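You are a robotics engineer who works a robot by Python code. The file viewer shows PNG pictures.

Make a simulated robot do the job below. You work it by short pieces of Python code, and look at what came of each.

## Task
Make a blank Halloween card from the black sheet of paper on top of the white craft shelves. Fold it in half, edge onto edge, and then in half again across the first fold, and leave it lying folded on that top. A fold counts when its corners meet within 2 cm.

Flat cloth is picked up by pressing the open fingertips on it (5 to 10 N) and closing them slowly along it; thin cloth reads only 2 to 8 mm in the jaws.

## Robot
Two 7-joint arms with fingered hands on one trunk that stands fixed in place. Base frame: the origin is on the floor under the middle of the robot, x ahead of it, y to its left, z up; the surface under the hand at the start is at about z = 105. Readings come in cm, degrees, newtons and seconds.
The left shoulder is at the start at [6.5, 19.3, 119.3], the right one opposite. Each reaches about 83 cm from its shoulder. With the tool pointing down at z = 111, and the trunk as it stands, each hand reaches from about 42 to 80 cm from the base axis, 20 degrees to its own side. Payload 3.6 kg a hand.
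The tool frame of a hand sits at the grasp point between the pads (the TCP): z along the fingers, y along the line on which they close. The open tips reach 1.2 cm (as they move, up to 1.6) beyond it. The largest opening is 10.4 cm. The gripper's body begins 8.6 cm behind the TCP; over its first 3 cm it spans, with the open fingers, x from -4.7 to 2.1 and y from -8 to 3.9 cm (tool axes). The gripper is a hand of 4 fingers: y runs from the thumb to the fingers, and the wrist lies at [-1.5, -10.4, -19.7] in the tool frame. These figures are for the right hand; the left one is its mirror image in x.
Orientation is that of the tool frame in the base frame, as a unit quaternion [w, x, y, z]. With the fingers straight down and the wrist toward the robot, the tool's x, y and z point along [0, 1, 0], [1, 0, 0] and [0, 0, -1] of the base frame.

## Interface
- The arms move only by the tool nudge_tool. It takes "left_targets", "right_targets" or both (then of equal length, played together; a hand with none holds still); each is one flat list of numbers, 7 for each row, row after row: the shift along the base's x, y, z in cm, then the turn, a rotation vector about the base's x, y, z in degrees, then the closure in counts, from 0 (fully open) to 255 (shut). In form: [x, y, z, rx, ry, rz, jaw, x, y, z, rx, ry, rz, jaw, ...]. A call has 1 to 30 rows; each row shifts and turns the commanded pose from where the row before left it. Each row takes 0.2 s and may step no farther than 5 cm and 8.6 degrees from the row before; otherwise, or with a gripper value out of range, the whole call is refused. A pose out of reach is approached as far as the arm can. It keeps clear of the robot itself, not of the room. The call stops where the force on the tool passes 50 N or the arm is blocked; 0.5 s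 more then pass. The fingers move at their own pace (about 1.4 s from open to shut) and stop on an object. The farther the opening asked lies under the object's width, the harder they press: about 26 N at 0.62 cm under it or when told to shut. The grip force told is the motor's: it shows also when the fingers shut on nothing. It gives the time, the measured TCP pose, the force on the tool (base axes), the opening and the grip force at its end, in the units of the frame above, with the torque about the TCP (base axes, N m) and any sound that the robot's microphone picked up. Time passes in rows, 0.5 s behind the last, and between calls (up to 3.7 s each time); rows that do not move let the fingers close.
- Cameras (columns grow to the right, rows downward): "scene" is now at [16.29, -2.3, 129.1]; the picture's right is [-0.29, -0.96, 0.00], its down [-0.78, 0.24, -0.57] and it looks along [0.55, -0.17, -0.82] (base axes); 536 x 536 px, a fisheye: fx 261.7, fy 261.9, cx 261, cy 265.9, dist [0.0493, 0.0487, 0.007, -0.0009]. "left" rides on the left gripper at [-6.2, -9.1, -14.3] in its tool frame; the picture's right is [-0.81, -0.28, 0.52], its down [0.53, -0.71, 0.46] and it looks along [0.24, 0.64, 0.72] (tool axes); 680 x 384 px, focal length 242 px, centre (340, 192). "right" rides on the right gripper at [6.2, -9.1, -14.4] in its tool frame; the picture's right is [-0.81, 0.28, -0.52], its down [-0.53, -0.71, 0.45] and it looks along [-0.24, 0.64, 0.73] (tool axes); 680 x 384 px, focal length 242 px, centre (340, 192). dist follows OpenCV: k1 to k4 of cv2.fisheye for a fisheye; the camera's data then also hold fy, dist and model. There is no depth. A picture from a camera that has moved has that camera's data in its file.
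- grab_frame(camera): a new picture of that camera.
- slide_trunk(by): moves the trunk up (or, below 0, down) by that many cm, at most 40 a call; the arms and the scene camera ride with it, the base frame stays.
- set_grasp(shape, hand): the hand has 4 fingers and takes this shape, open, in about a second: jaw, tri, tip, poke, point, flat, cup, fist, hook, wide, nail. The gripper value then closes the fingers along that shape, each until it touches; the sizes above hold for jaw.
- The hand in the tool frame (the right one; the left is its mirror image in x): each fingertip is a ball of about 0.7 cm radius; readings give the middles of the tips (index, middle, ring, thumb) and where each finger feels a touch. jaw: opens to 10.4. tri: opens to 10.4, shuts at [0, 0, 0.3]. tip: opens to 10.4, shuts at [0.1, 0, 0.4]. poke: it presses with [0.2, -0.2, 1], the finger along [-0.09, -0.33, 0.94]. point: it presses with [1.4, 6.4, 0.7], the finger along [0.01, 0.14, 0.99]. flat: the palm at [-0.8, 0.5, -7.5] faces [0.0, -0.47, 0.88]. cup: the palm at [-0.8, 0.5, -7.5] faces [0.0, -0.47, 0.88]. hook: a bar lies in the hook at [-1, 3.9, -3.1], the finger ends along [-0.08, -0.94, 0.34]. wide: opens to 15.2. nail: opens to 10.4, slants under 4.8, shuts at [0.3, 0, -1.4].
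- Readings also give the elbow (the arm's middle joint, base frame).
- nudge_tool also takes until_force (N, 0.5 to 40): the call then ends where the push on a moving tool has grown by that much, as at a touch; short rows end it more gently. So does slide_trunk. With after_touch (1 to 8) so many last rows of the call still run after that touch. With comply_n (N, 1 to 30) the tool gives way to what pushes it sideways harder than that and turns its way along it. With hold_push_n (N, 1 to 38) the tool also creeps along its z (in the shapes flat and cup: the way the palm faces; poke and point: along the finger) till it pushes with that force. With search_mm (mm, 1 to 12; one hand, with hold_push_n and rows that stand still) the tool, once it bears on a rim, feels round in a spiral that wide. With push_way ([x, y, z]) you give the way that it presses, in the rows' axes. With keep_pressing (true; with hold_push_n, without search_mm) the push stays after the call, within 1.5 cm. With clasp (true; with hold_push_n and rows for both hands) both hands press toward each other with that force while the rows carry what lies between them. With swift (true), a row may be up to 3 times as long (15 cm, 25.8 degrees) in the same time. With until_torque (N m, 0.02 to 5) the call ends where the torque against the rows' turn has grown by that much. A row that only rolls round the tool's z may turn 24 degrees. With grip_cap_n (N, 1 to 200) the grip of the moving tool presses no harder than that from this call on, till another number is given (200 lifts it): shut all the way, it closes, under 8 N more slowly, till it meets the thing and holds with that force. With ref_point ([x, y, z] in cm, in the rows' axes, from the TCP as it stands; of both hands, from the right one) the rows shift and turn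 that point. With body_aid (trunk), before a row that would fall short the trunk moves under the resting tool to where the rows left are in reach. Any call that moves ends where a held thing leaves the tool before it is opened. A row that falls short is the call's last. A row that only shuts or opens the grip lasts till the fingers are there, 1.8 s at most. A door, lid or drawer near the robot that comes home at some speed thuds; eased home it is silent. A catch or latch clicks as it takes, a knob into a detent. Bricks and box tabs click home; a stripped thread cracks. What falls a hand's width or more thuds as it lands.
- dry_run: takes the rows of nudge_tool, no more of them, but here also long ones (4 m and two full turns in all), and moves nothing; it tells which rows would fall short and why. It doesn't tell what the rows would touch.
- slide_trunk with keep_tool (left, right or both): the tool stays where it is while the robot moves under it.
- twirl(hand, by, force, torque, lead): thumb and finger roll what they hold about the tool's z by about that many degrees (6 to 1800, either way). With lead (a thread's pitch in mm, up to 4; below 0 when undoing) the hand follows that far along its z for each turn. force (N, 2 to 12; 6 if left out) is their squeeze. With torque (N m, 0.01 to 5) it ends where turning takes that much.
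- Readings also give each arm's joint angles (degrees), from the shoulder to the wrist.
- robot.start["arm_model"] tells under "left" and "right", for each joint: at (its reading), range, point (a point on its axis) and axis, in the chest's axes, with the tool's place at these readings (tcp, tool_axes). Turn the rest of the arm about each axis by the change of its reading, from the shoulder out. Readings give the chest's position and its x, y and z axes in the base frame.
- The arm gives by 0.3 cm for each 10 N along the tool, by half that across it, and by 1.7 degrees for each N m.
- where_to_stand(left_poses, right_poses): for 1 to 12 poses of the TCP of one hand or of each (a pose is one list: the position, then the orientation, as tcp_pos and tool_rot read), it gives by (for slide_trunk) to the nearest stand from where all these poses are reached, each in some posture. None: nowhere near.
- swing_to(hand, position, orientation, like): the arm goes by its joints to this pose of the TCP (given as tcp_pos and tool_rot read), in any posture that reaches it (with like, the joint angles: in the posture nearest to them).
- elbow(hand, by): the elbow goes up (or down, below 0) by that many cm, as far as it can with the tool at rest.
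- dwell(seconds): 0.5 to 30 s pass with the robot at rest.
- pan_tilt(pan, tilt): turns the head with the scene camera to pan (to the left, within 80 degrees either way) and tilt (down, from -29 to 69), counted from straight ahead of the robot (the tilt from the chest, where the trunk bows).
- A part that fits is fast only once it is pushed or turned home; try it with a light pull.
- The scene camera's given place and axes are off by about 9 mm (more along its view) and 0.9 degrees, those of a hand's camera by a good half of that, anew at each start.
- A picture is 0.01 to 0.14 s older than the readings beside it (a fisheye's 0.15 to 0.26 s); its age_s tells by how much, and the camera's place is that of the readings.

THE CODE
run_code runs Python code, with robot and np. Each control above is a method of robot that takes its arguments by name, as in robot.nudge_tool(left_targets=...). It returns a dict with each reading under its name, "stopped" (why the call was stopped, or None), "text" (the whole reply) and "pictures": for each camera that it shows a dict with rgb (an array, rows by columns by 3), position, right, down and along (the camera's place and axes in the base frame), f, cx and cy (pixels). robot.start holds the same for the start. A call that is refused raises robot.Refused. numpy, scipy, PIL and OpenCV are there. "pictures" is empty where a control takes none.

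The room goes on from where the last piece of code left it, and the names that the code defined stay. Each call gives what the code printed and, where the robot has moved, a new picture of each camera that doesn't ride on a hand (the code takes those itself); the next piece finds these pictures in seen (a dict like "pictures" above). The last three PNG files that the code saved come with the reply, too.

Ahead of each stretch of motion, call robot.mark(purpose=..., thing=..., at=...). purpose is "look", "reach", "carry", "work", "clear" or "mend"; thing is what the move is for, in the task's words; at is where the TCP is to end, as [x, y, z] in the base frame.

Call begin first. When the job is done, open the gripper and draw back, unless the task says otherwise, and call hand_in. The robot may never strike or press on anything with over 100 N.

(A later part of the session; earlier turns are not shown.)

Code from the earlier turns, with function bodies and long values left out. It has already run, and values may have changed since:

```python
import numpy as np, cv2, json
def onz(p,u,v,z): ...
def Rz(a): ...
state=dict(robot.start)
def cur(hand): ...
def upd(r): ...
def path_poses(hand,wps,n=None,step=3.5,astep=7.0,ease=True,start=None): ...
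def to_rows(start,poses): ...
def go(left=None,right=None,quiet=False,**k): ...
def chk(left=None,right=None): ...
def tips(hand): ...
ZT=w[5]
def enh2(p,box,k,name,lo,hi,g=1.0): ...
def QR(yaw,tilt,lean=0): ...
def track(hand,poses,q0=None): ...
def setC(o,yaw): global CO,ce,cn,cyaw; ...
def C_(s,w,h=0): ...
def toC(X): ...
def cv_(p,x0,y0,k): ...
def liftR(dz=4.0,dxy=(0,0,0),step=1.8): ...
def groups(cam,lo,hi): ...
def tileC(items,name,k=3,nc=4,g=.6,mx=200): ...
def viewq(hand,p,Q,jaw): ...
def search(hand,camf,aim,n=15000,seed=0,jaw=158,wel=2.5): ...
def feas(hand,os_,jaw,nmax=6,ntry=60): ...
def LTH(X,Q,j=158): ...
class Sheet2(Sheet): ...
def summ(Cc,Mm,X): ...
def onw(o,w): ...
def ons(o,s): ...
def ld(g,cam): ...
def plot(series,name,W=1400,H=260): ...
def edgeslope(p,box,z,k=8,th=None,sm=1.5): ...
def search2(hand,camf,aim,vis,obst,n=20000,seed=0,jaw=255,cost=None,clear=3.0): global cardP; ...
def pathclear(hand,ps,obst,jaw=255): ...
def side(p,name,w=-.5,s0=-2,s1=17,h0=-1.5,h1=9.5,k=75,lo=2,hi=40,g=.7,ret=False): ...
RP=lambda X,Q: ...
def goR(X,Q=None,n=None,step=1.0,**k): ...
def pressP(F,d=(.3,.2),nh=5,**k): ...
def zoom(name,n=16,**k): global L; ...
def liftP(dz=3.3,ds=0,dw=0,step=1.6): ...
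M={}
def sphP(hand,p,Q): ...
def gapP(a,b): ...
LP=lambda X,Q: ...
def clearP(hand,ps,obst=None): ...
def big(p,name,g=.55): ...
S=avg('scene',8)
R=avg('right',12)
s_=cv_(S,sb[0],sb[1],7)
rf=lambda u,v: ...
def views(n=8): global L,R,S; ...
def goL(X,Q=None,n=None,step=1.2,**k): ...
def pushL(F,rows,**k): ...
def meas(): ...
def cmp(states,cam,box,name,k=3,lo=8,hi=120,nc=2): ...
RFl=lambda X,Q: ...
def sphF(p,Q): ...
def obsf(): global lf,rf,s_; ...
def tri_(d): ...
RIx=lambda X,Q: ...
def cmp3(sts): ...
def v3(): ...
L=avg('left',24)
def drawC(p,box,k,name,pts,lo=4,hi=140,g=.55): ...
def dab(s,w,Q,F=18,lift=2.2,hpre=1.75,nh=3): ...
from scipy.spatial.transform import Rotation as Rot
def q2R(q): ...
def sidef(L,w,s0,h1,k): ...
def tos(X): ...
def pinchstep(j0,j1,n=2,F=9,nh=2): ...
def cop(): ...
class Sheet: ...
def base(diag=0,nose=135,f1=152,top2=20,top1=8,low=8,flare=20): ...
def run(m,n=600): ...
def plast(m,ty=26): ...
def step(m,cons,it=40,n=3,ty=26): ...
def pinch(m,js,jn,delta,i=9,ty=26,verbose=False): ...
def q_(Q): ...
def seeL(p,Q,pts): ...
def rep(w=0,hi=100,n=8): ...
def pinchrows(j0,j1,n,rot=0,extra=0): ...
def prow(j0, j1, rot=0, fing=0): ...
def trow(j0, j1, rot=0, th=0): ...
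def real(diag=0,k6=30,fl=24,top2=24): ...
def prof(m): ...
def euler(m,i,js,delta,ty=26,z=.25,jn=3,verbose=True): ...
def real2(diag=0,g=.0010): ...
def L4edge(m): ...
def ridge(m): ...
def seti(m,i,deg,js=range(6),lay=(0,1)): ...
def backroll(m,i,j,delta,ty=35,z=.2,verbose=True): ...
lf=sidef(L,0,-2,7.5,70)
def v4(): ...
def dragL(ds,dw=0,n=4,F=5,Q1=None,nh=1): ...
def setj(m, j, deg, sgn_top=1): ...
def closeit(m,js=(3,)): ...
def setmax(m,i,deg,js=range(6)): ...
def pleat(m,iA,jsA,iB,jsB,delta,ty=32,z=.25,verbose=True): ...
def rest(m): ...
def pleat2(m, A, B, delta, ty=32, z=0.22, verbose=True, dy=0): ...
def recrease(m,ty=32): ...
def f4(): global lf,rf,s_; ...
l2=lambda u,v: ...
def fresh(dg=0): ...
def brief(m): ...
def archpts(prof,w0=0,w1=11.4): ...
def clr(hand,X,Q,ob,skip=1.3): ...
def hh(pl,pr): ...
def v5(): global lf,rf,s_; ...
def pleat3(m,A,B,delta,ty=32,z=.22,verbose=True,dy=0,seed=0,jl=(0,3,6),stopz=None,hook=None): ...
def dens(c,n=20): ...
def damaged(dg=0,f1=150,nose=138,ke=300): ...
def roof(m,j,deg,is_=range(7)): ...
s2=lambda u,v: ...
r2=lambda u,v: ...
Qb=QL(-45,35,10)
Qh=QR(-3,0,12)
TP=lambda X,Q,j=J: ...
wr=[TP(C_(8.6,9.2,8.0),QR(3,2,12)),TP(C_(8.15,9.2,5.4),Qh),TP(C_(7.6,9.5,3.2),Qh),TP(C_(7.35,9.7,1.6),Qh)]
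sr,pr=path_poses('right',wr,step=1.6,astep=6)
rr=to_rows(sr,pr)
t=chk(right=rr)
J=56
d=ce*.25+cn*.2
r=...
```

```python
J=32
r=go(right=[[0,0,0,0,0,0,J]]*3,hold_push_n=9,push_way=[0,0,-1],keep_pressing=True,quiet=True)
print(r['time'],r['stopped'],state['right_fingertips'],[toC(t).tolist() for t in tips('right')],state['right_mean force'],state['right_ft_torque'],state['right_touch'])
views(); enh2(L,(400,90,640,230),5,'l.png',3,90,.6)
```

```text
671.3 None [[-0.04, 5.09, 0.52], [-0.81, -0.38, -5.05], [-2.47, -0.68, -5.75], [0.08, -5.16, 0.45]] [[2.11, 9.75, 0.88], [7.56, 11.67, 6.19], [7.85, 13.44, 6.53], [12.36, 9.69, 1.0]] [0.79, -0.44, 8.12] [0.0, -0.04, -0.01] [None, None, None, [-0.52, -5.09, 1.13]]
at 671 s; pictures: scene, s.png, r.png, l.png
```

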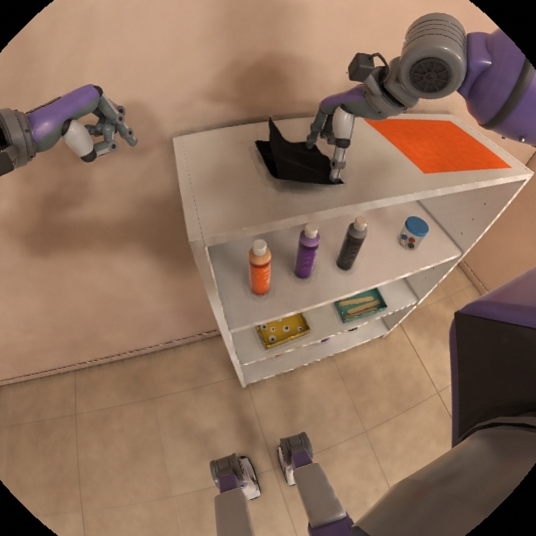

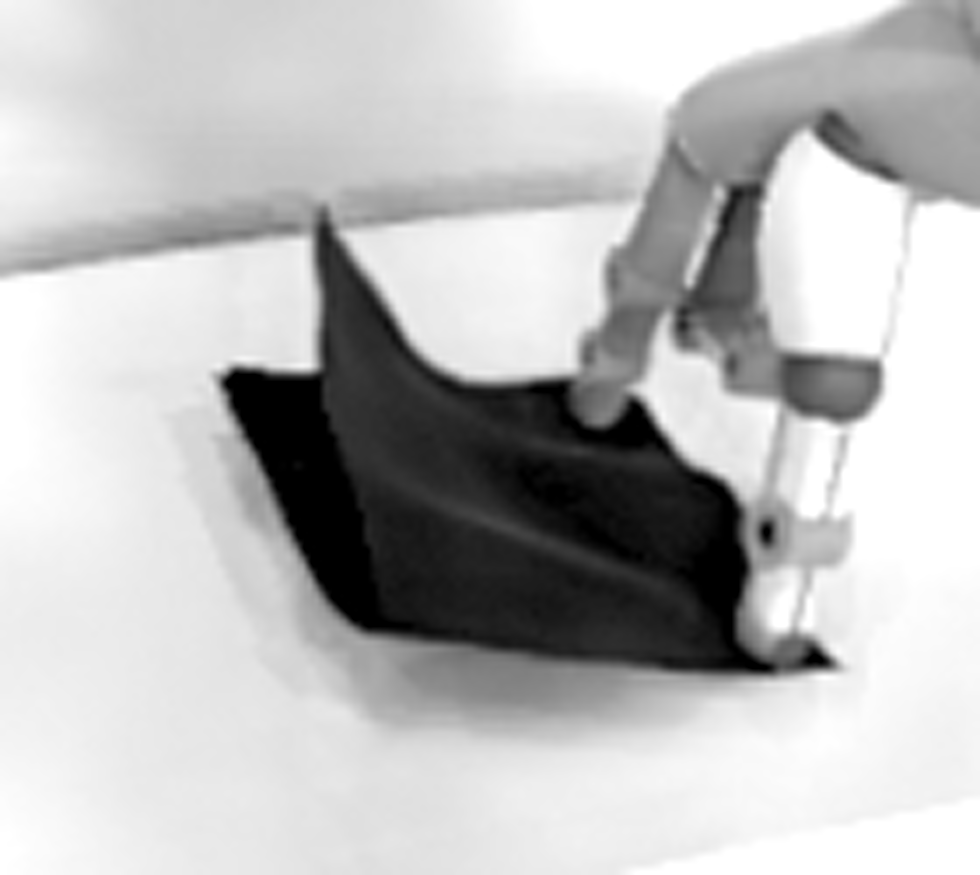

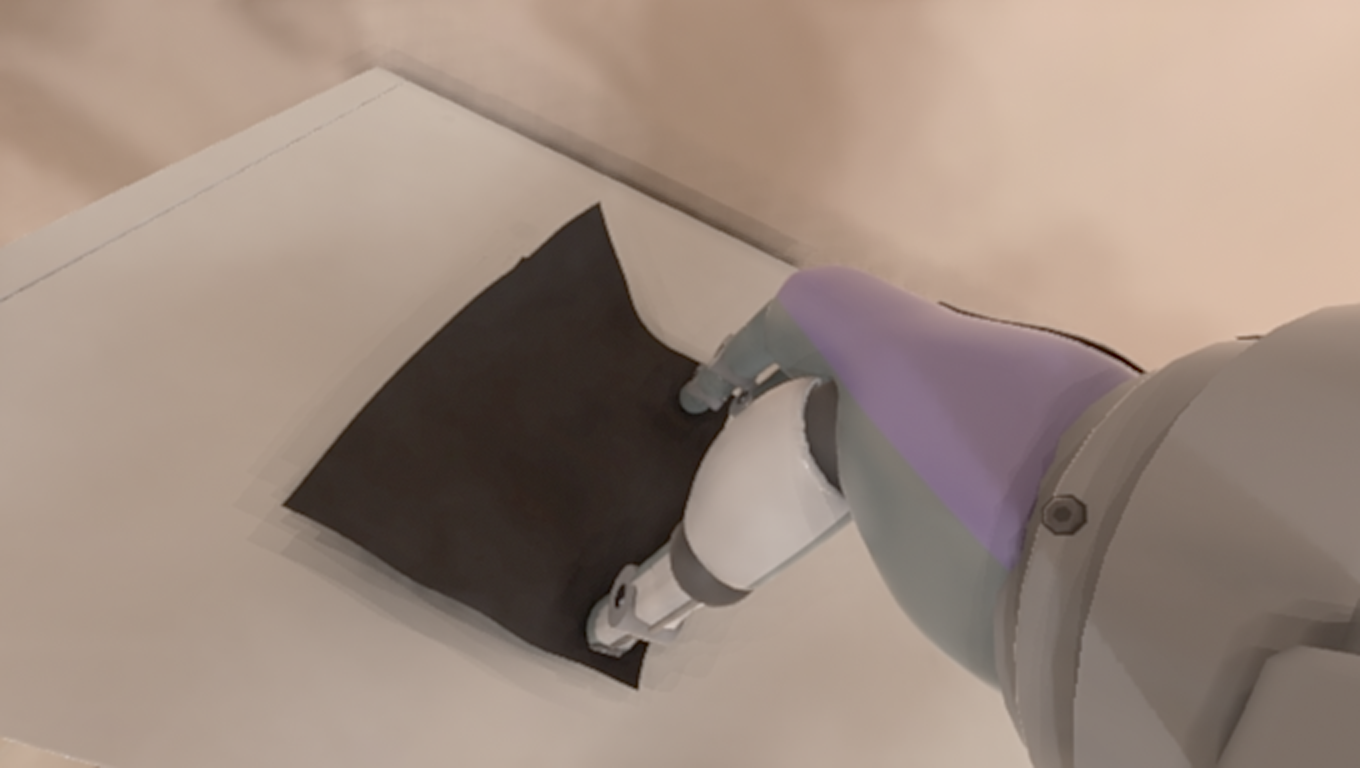

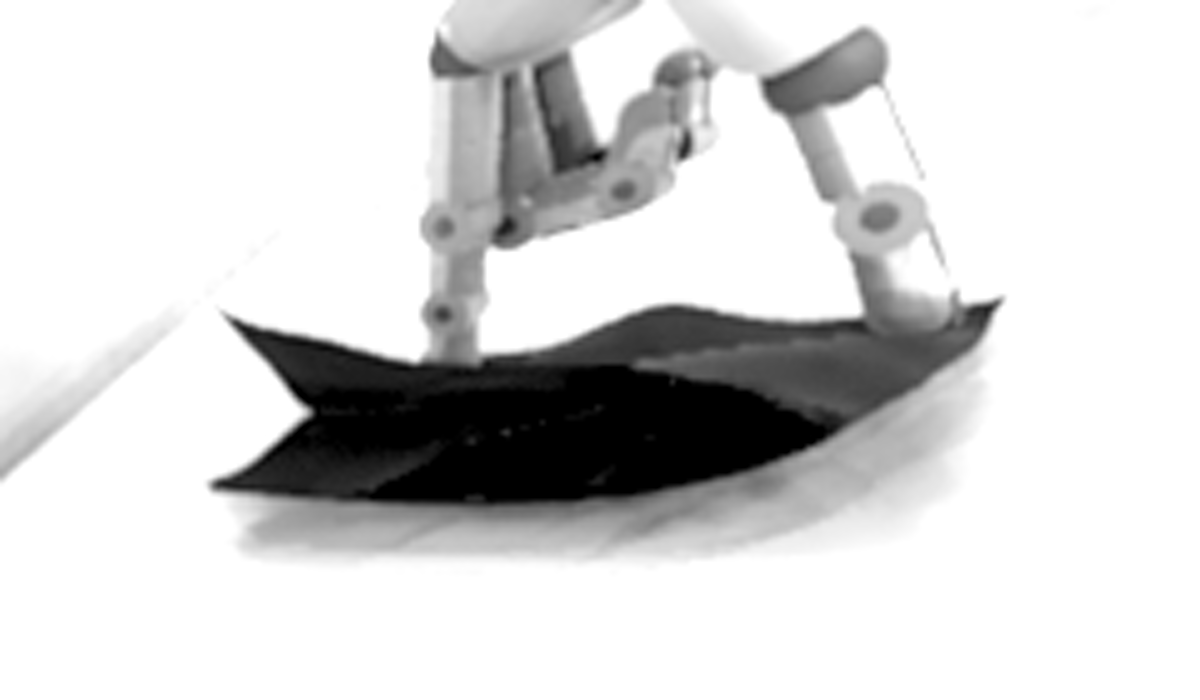

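```python
obsf(); l5=cv_(L,400,90,5)
tri_({'crest':(s_(728,485),l5(675,305)),'nR':(s_(843,667),l5(1003,298),rf(638,689)),'nL':(s_(375,630),l5(840,430),rf(282,505)),'c4':(s_(321,198),l5(220,312),rf(599,202)),'c1':(s_(217,378),l5(208,486))})
print([toC(onz(*s_(640,397),ZT+h)).tolist() for h in (.2,.6,1)],[toC(onz(*rf(697,363),ZT+h)).tolist() for h in (.2,.6,1)])
enh2(S,(300,125,355,195),14,'s.png',4,110,.6); enh2(L,(470,130,610,185),8,'l.png',3,60,.7); enh2(R,(270,140,400,360),4.5,'r.png',3,70,.7)
```

```text
crest [ 49.84 -24.7  105.91] [ 7.19 11.04  1.13] [0.05, 0.05]
nR [ 43.7  -24.57 104.92] [13.33 11.24  0.15] [0.01, 0.16, 0.17]
nL [ 44.61 -13.61 107.28] [13.    0.24  2.51] [0.03, 0.16, 0.17]
c4 [ 57.43 -16.87 110.75] [0.02 2.82 5.98] [0.18, 0.14, 0.04]
c1 [ 57.74 -14.28 106.46] [-0.15  0.22  1.69] [0.16, 0.16]
[[0.97, 11.55, 0.2], [1.65, 11.2, 0.6], [2.34, 10.84, 1.0]] [[-0.06, 9.35, 0.2], [0.32, 9.29, 0.6], [0.7, 9.24, 1.0]]
at 671 s; pictures: s.png, l.png, r.png
```

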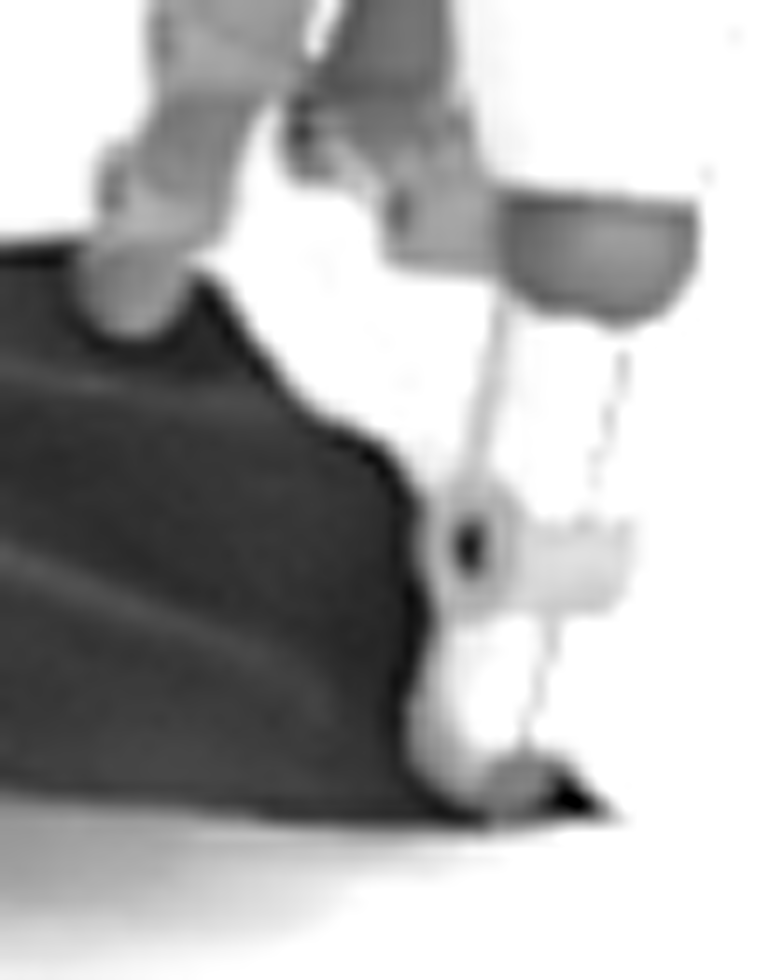

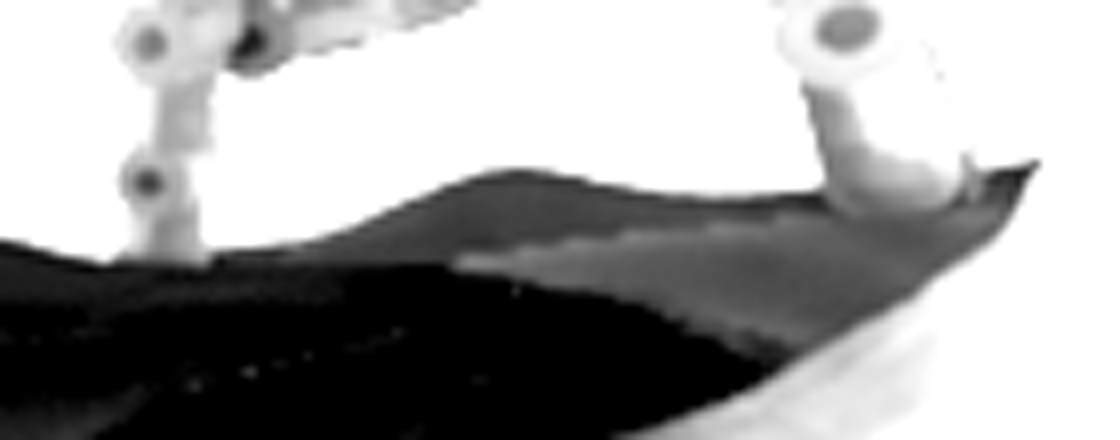

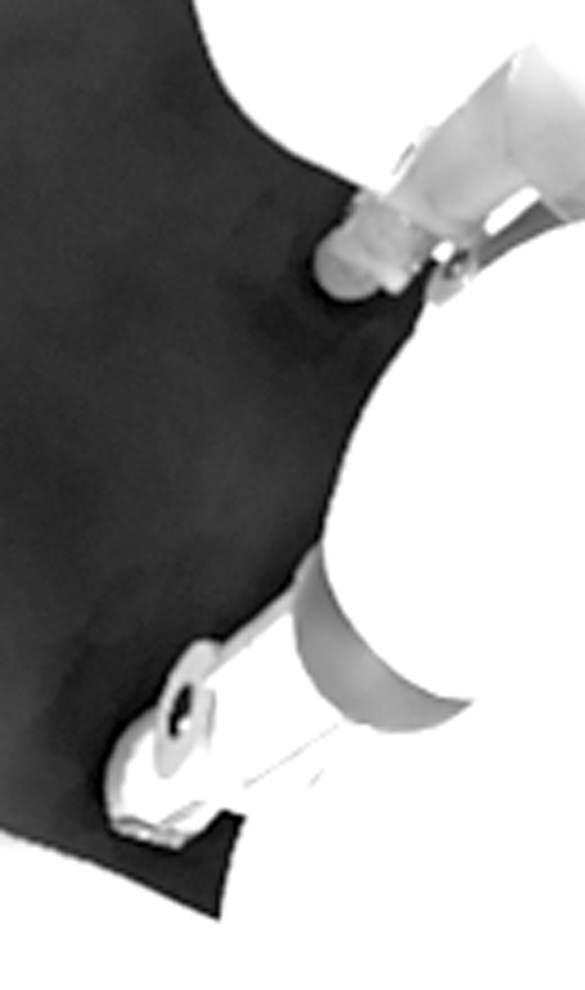

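```python
p,Qc=cur('right'); T=tips('right'); mid=(T[0]+T[3])/2; print(mid,toC(mid),p)
ref=mid-p-[0,0,.8]
goal=np.array([54.6,-3.9,mid[2]-.8]); Qg=Rz(3)@Qc
n=14; u=np.arange(n+1)/n; u=.5*u+.5*(3*u*u-2*u**3); du=np.diff(u)
D=goal-(p+ref); D[2]=0; rv=Rot.from_matrix(Qg@Qc.T).as_rotvec(degrees=True)
rows=[list(D*x)+list(rv*x)+[J] for x in du]
ps=[(p+D*x,Rot.from_rotvec(rv*x,degrees=True).as_matrix()@Qc) for x in u[1:]]
print(track('right',ps)[-1]); print(chk(right=rows)); print([hh(cur('left'),x) for x in ps][-3:])
```

```text
[ 49.87 -23.38 105.71] [7.23 9.72 0.94] [ 49.9  -23.5  106.18]
(array([-34., 146.,  65., 109.,  75., -56.,  86.]), np.float64(0.0))
every row is in reach
right fingertips at the last pose, as now bent (base frame): [[59.5, -4.0, 105.2], [54.2, -5.9, 110.5], [53.9, -7.8, 110.9], [49.7, -3.9, 105.3]]
[9.3, 8.2, 7.4]
at 671 s; pictures: scene
```

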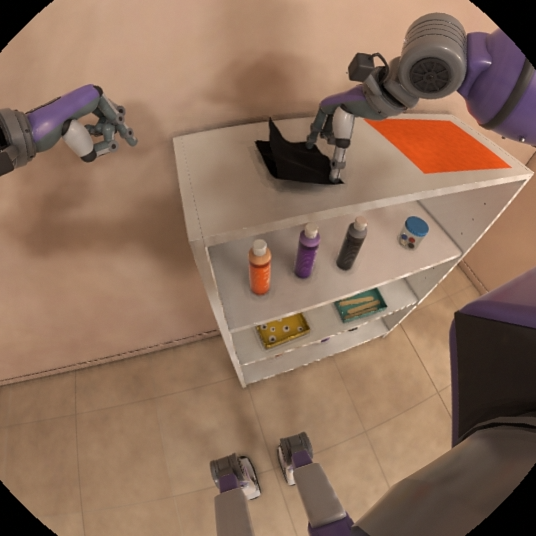

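```python
robot.mark(purpose='mend',thing='black paper: slide it to the side edge to level the raised corner',at=list(p+D))
r=go(right=rows+[[0,0,0,0,0,0,J]]*2,ref_point=list(ref),hold_push_n=6,push_way=[0,0,-1],keep_pressing=True,quiet=True)
print(r['time'],r['stopped'],state['right_fingertips'],tips('right').round(2).tolist(),state['right_mean force'],state['right_ft_torque'],state['right_joint angles'])
views(); big(S,'s.png')
```

```text
674.8 None [[0.02, 3.6, 0.7], [-0.75, -0.33, -5.8], [-2.56, -0.36, -6.63], [0.02, -4.18, 0.52]] [[58.23, -4.03, 105.66], [54.3, -6.13, 111.86], [54.27, -8.07, 112.3], [50.45, -4.03, 105.85]] [0.43, -0.93, 5.71] [-0.01, -0.09, -0.05] [-31.8, 146.3, 63.0, 109.8, 75.5, -54.3, 87.7]
at 675 s; pictures: scene, r.png, l.png, s.png
```

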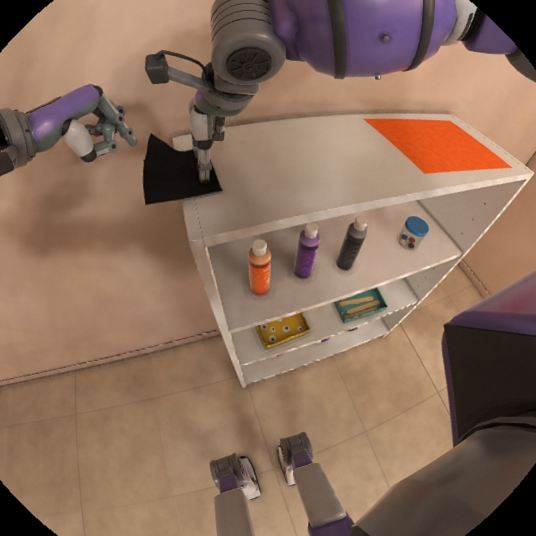

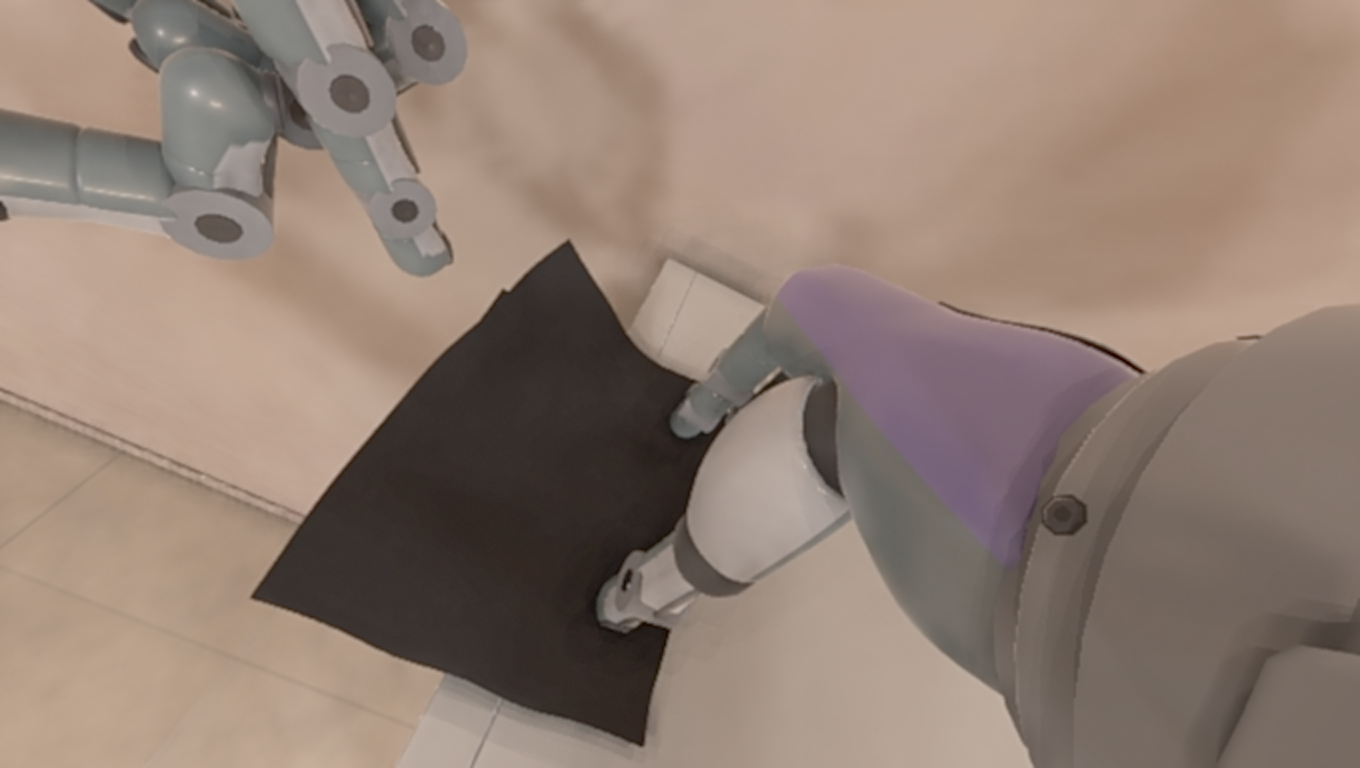

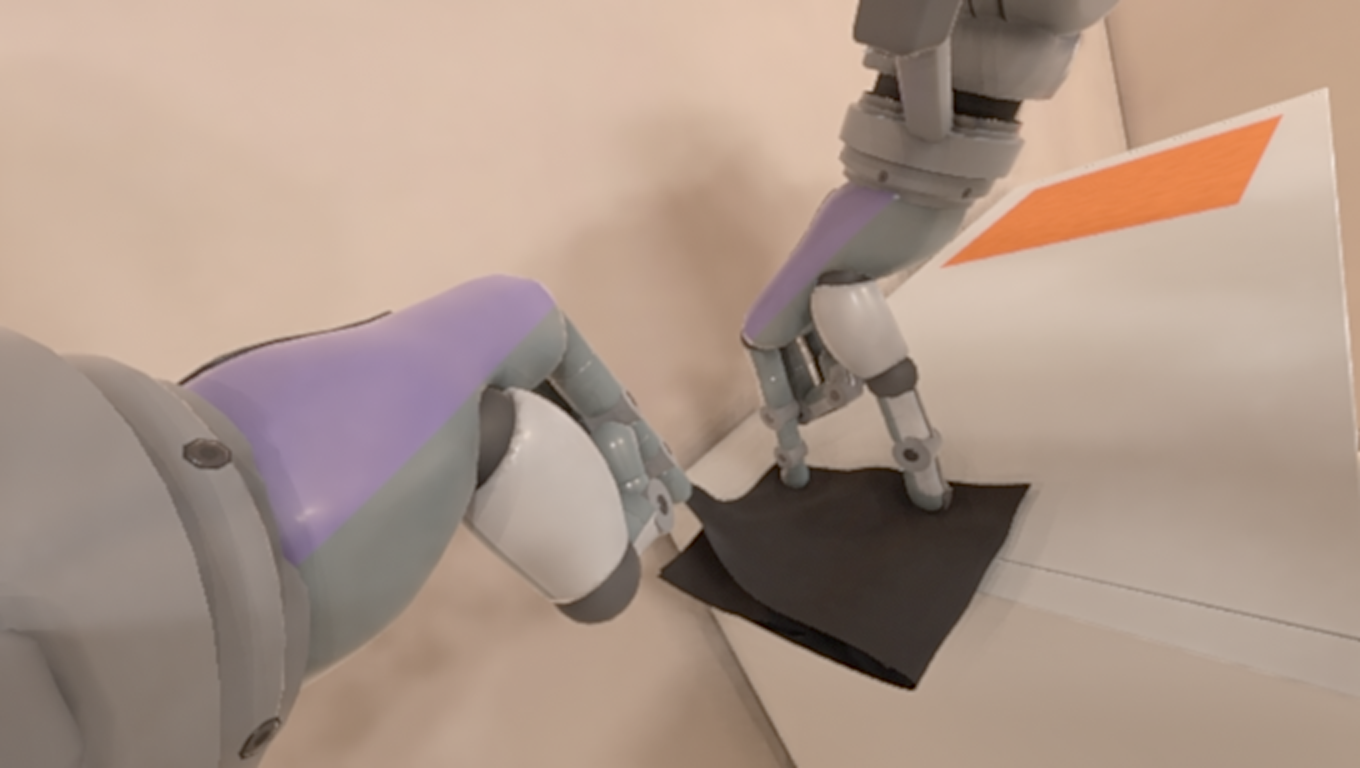

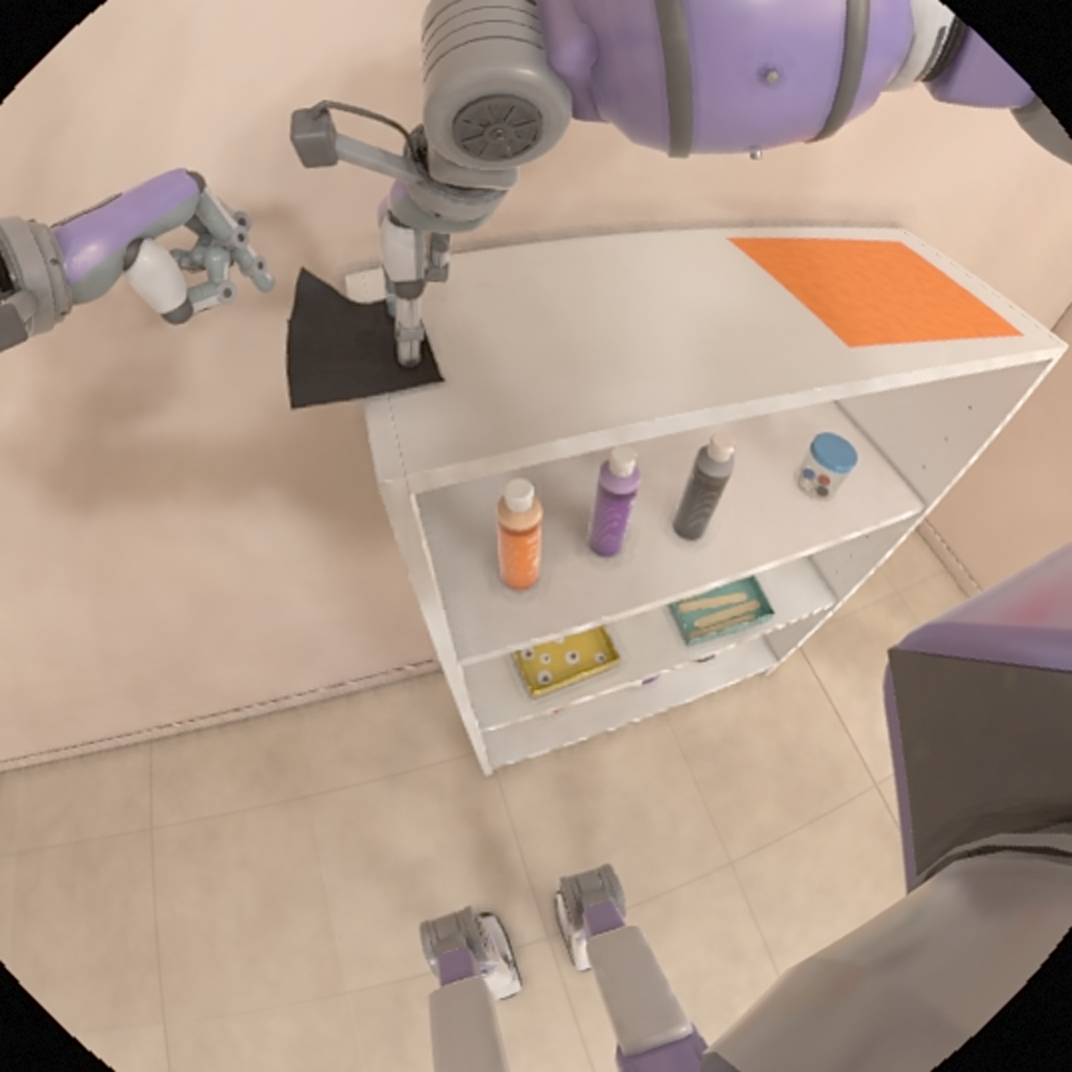

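```python
obsf(); s2=lambda u,v:(S,u/2-.25,v/2-.25)
setC([61.6,5.6,ZT],0)
tri_({'nR':(s2(444,380),lf(1030,484),rf(643,745)),'nL':(s2(291,408),lf(915,689),rf(252,598)),'c1':(s2(287,321),lf(659,575),rf(503,290)),'c4':(s2(303,267),rf(569,239))})
print('edge',[onz(*o,ZT).round(2).tolist() for o in (rf(441,675),rf(398,765),rf(628,335),rf(668,258),lf(985,592),lf(1350,696))])
print('rT',[onz(*lf(777,465),ZT+h).round(2).tolist() for h in (.2,.7,1.2)],'ridge',[onz(*rf(669,630),ZT+h).round(2).tolist() for h in (.2,.7)])
r=upd(robot.dwell(seconds=.5)); print(r['text'])
enh2(L,(320,200,530,360),5.2,'l.png',3,80,.65)
```

```text
nR [ 47.16  -6.04 105.16] [14.44 11.64  0.39] [0.04, 0.15, 0.14]
nL [ 46.94   5.15 106.12] [14.66  0.45  1.35] [0.12, 0.15, 0.14]
c1 [ 60.25   5.58 105.91] [1.35 0.02 1.14] [0.08, 0.14, 0.06]
c4 [ 59.15   2.79 110.91] [2.45 2.81 6.14] [0.09, 0.09]
edge [[46.85, 0.12, 104.77], [44.77, 0.0, 104.77], [62.02, -0.06, 104.77], [68.92, -0.02, 104.77], [47.21, -0.05, 104.77], [39.44, 0.02, 104.77]]
rT [[61.32, -5.39, 104.97], [60.62, -4.8, 105.47], [59.91, -4.21, 105.97]] ridge [[50.26, -5.94, 104.97], [50.13, -5.81, 105.47]]
time: 675.3
left_tcp_pos: [54.6, 5.52, 112.58]
left_tool_rot: [0.307, 0.868, 0.389, 0.034]
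left_contact_force: [1.1, -0.2, 0.1]
left_mean force: [0.03, 0.22, 0.19]
left_ft_torque: [0.03, 0.03, -0.02]
left_finger_gap: 0.0
left_grip_force: 0.0
left_shape: poke
left_fingertips: [[-0.19, 0.15, 0.34], [0.83, -0.29, -4.66], [2.46, -0.65, -5.53], [-0.59, -0.36, -4.04]]
left_joint angles: [112.0, 58.7, -77.4, 116.7, -107.4, 28.3, -149.2]
left_elbow: [25.17, 44.28, 117.5]
right_tcp_pos: [54.64, -4.17, 106.35]
right_tool_rot: [-0.075, 0.705, 0.702, 0.074]
right_contact_force: [-0.2, -1.0, 5.6]
right_mean force: [-0.13, -1.44, 5.43]
right_still pressing with: 6
right_ft_torque: [-0.03, -0.09, -0.01]
right_finger_gap: 9.41
right_grip_force: 8.8
right_shape: tip
right_fingertips: [[0.02, 3.6, 0.7], [-0.75, -0.33, -5.8], [-2.56, -0.36, -6.63], [0.02, -4.18, 0.52]]
right_joint angles: [-31.8, 146.3, 63.0, 109.8, 75.5, -54.3, 87.7]
right_elbow: [30.58, -34.55, 131.91]
trunk travel left (down, up): [-42.0, 11.6]
chest position: [4.72, 0.08, 119.69]
chest axes: [[0.8948, 0.0, -0.4464], [0.0, 1.0, 0.0001], [0.4464, -0.0001, 0.8948]]
head pan, tilt: [-16.8, 54.9]
at 675 s; pictures: scene, l.png
```

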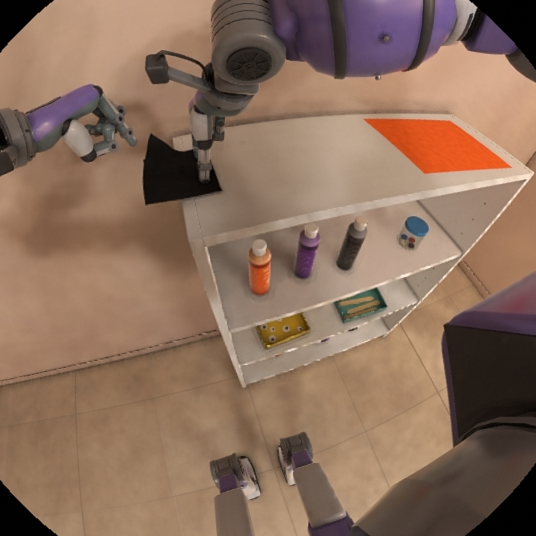

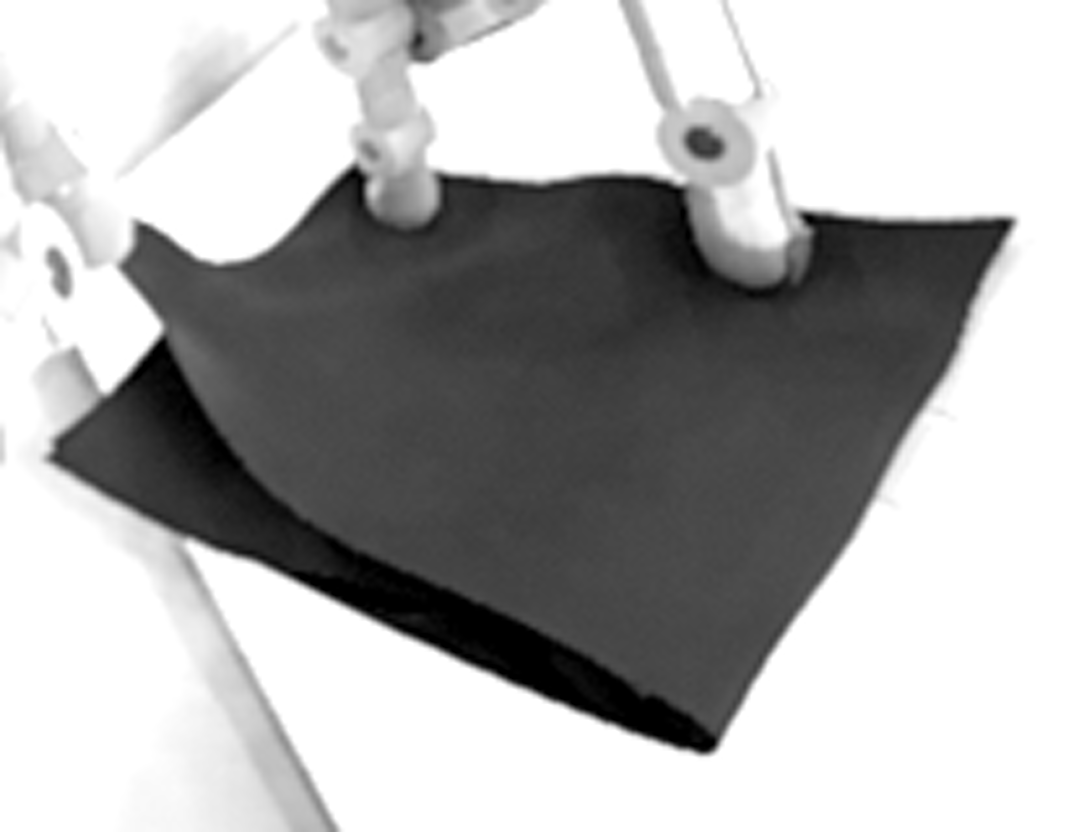

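```python
wl=[LP([51.0,3.2,109.5],Qb),LP([50.2,2.7,106.6],Qb),LP([50.6,2.6,105.4],Qb),LP([54,2.6,105.2],Qb),LP([57.8,2.6,105.0],Qb)]
sl,pl=path_poses('left',wl,step=1.1); rl=to_rows(sl,pl)
print(len(rl),[hh(a,cur('right')) for a in pl]); t=chk(left=rl); print(t)
def v6():
    global s_,lf,rf
    views(8); enh2(S,(125,110,245,220),8,'s.png',6,110,.65); enh2(R,(100,90,400,384),3.2,'r.png',3,90,.6); enh2(L,(260,130,600,384),3.4,'l.png',3,90,.6)
    s_=cv_(S,125,110,8); rf=cv_(R,100,90,3.2); lf=cv_(L,260,130,3.4)
def stat(r): print(r['time'],r['stopped'],'L',tips('left')[0].round(2),state['left_contact_force'],'R',tips('right')[[0,3]].round(2).tolist(),state['right_contact_force'])
if t.startswith('every row'):
    robot.mark(purpose='mend',thing='black paper: stroke the raised corner down',at=list(wl[-1][0]))
    r=go(left=rl,quiet=True); stat(r); v6()
```

```text
20 [7.0, 6.5, 6.0, 5.5, 5.0, 4.7, 4.6, 4.7, 5.1, 5.2, 5.3, 5.2, 5.1, 4.8, 4.7, 4.6, 4.7, 4.9, 5.1, 5.3]
every row is in reach
left fingertips at the last pose, as now bent (base frame): [[57.8, 2.7, 105.0], [56.7, 6.2, 108.6], [57.3, 7.9, 108.7], [55.9, 4.9, 108.3]]
679.9 None L [ 57.54   2.68 105.06] [-0.7, 0.5, -0.4] R [[58.3, -3.93, 105.74], [50.47, -3.86, 105.96]] [-0.8, 0.4, 5.7]
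at 680 s; pictures: scene, s.png, r.png, l.png
```

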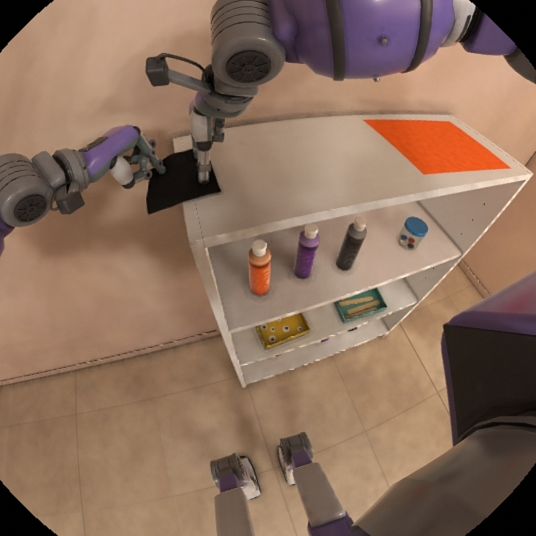

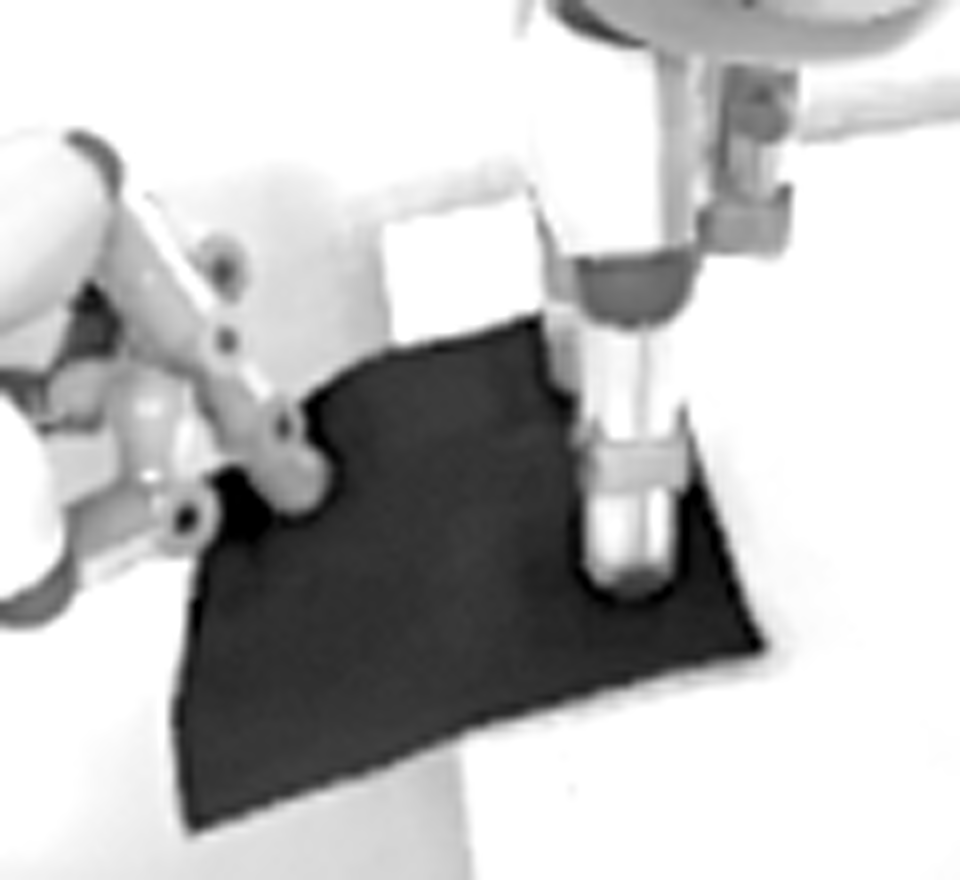

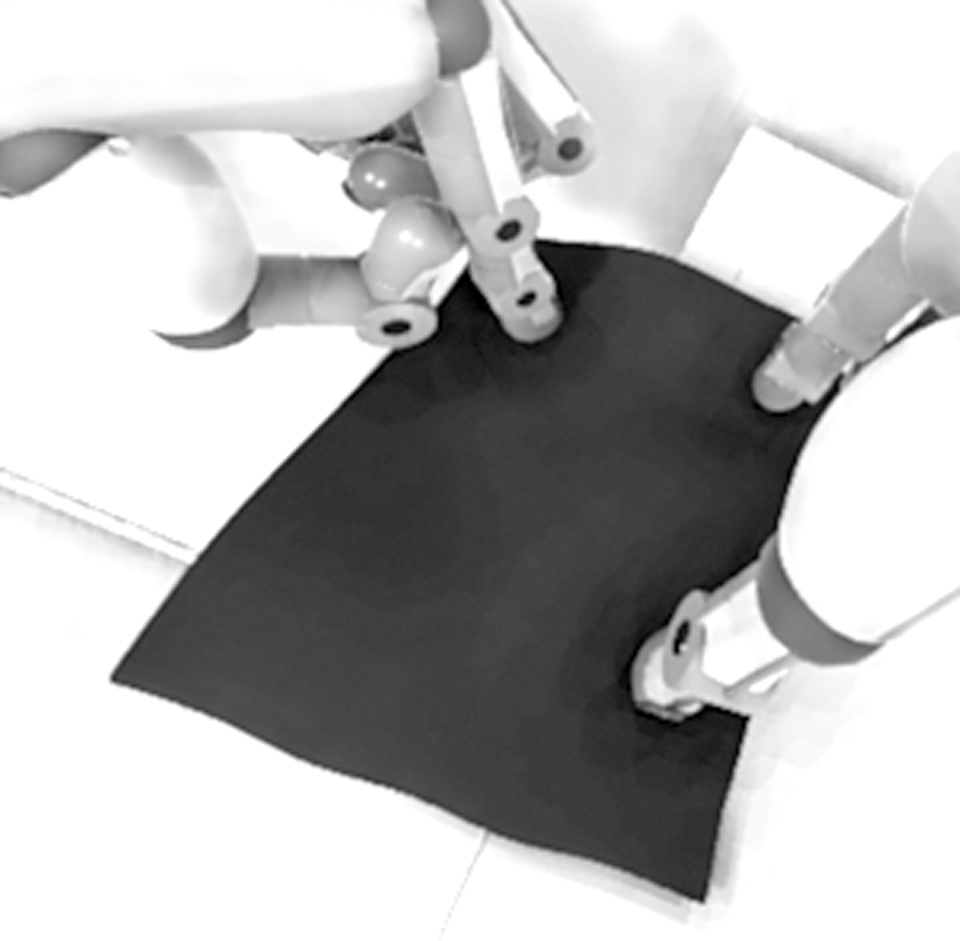

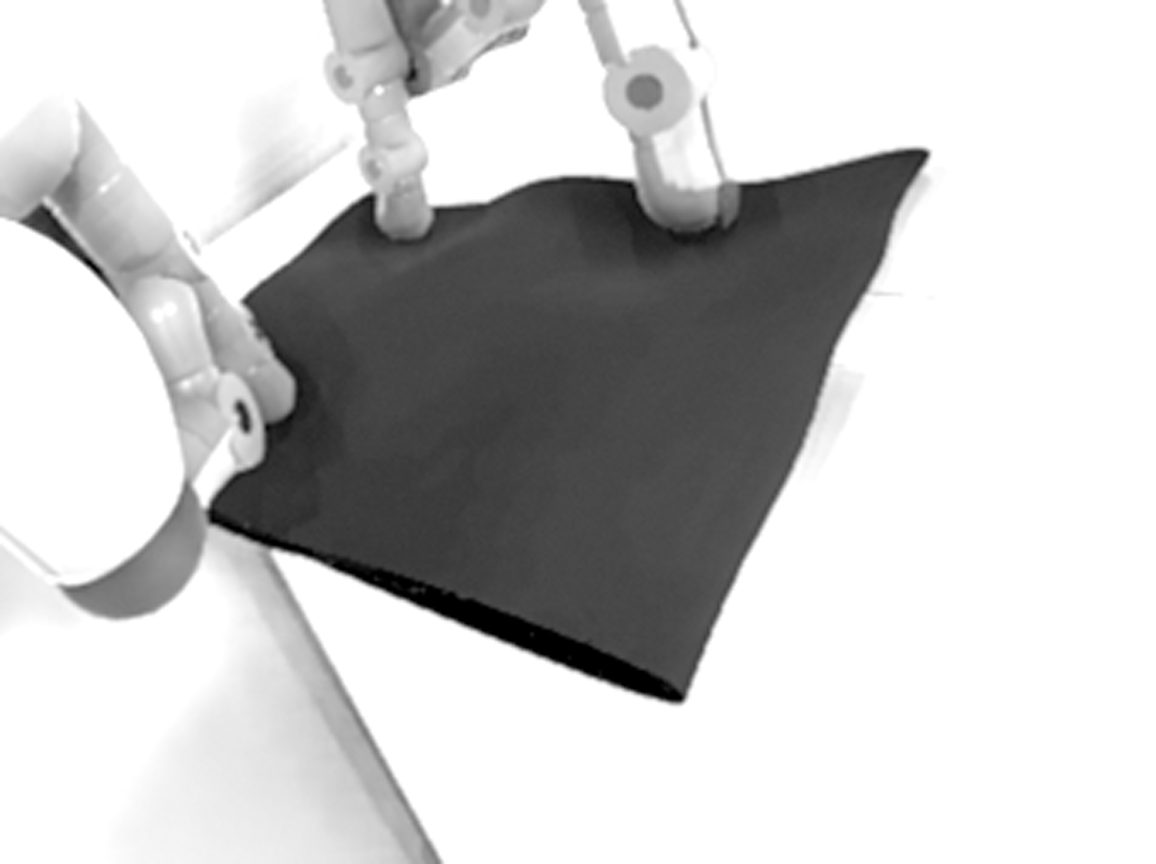

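```python
def arc(x,th,rho=2.3,n=1.15,Q=None): 
    t=np.radians(th); return LP([x,rho*np.cos(t)+n*np.sin(t),ZT-rho*np.sin(t)+n*np.cos(t)],Qb if Q is None else Q)
wl=[arc(57,33),arc(54,42),arc(50.3,45)]
sl,pl=path_poses('left',wl,step=.9); rl=to_rows(sl,pl)
robot.mark(purpose='mend',thing='black paper: ease the overhang down over the edge',at=list(wl[-1][0]))
r=go(left=rl,quiet=True); stat(r); v6()
```

```text
682.8 None L [ 50.23   2.74 103.92] [0.8, 0.8, 1.3] R [[58.1, -3.88, 105.77], [50.29, -3.91, 105.96]] [-1.3, 0.9, 6.0]
at 683 s; pictures: scene, s.png, r.png, l.png
```

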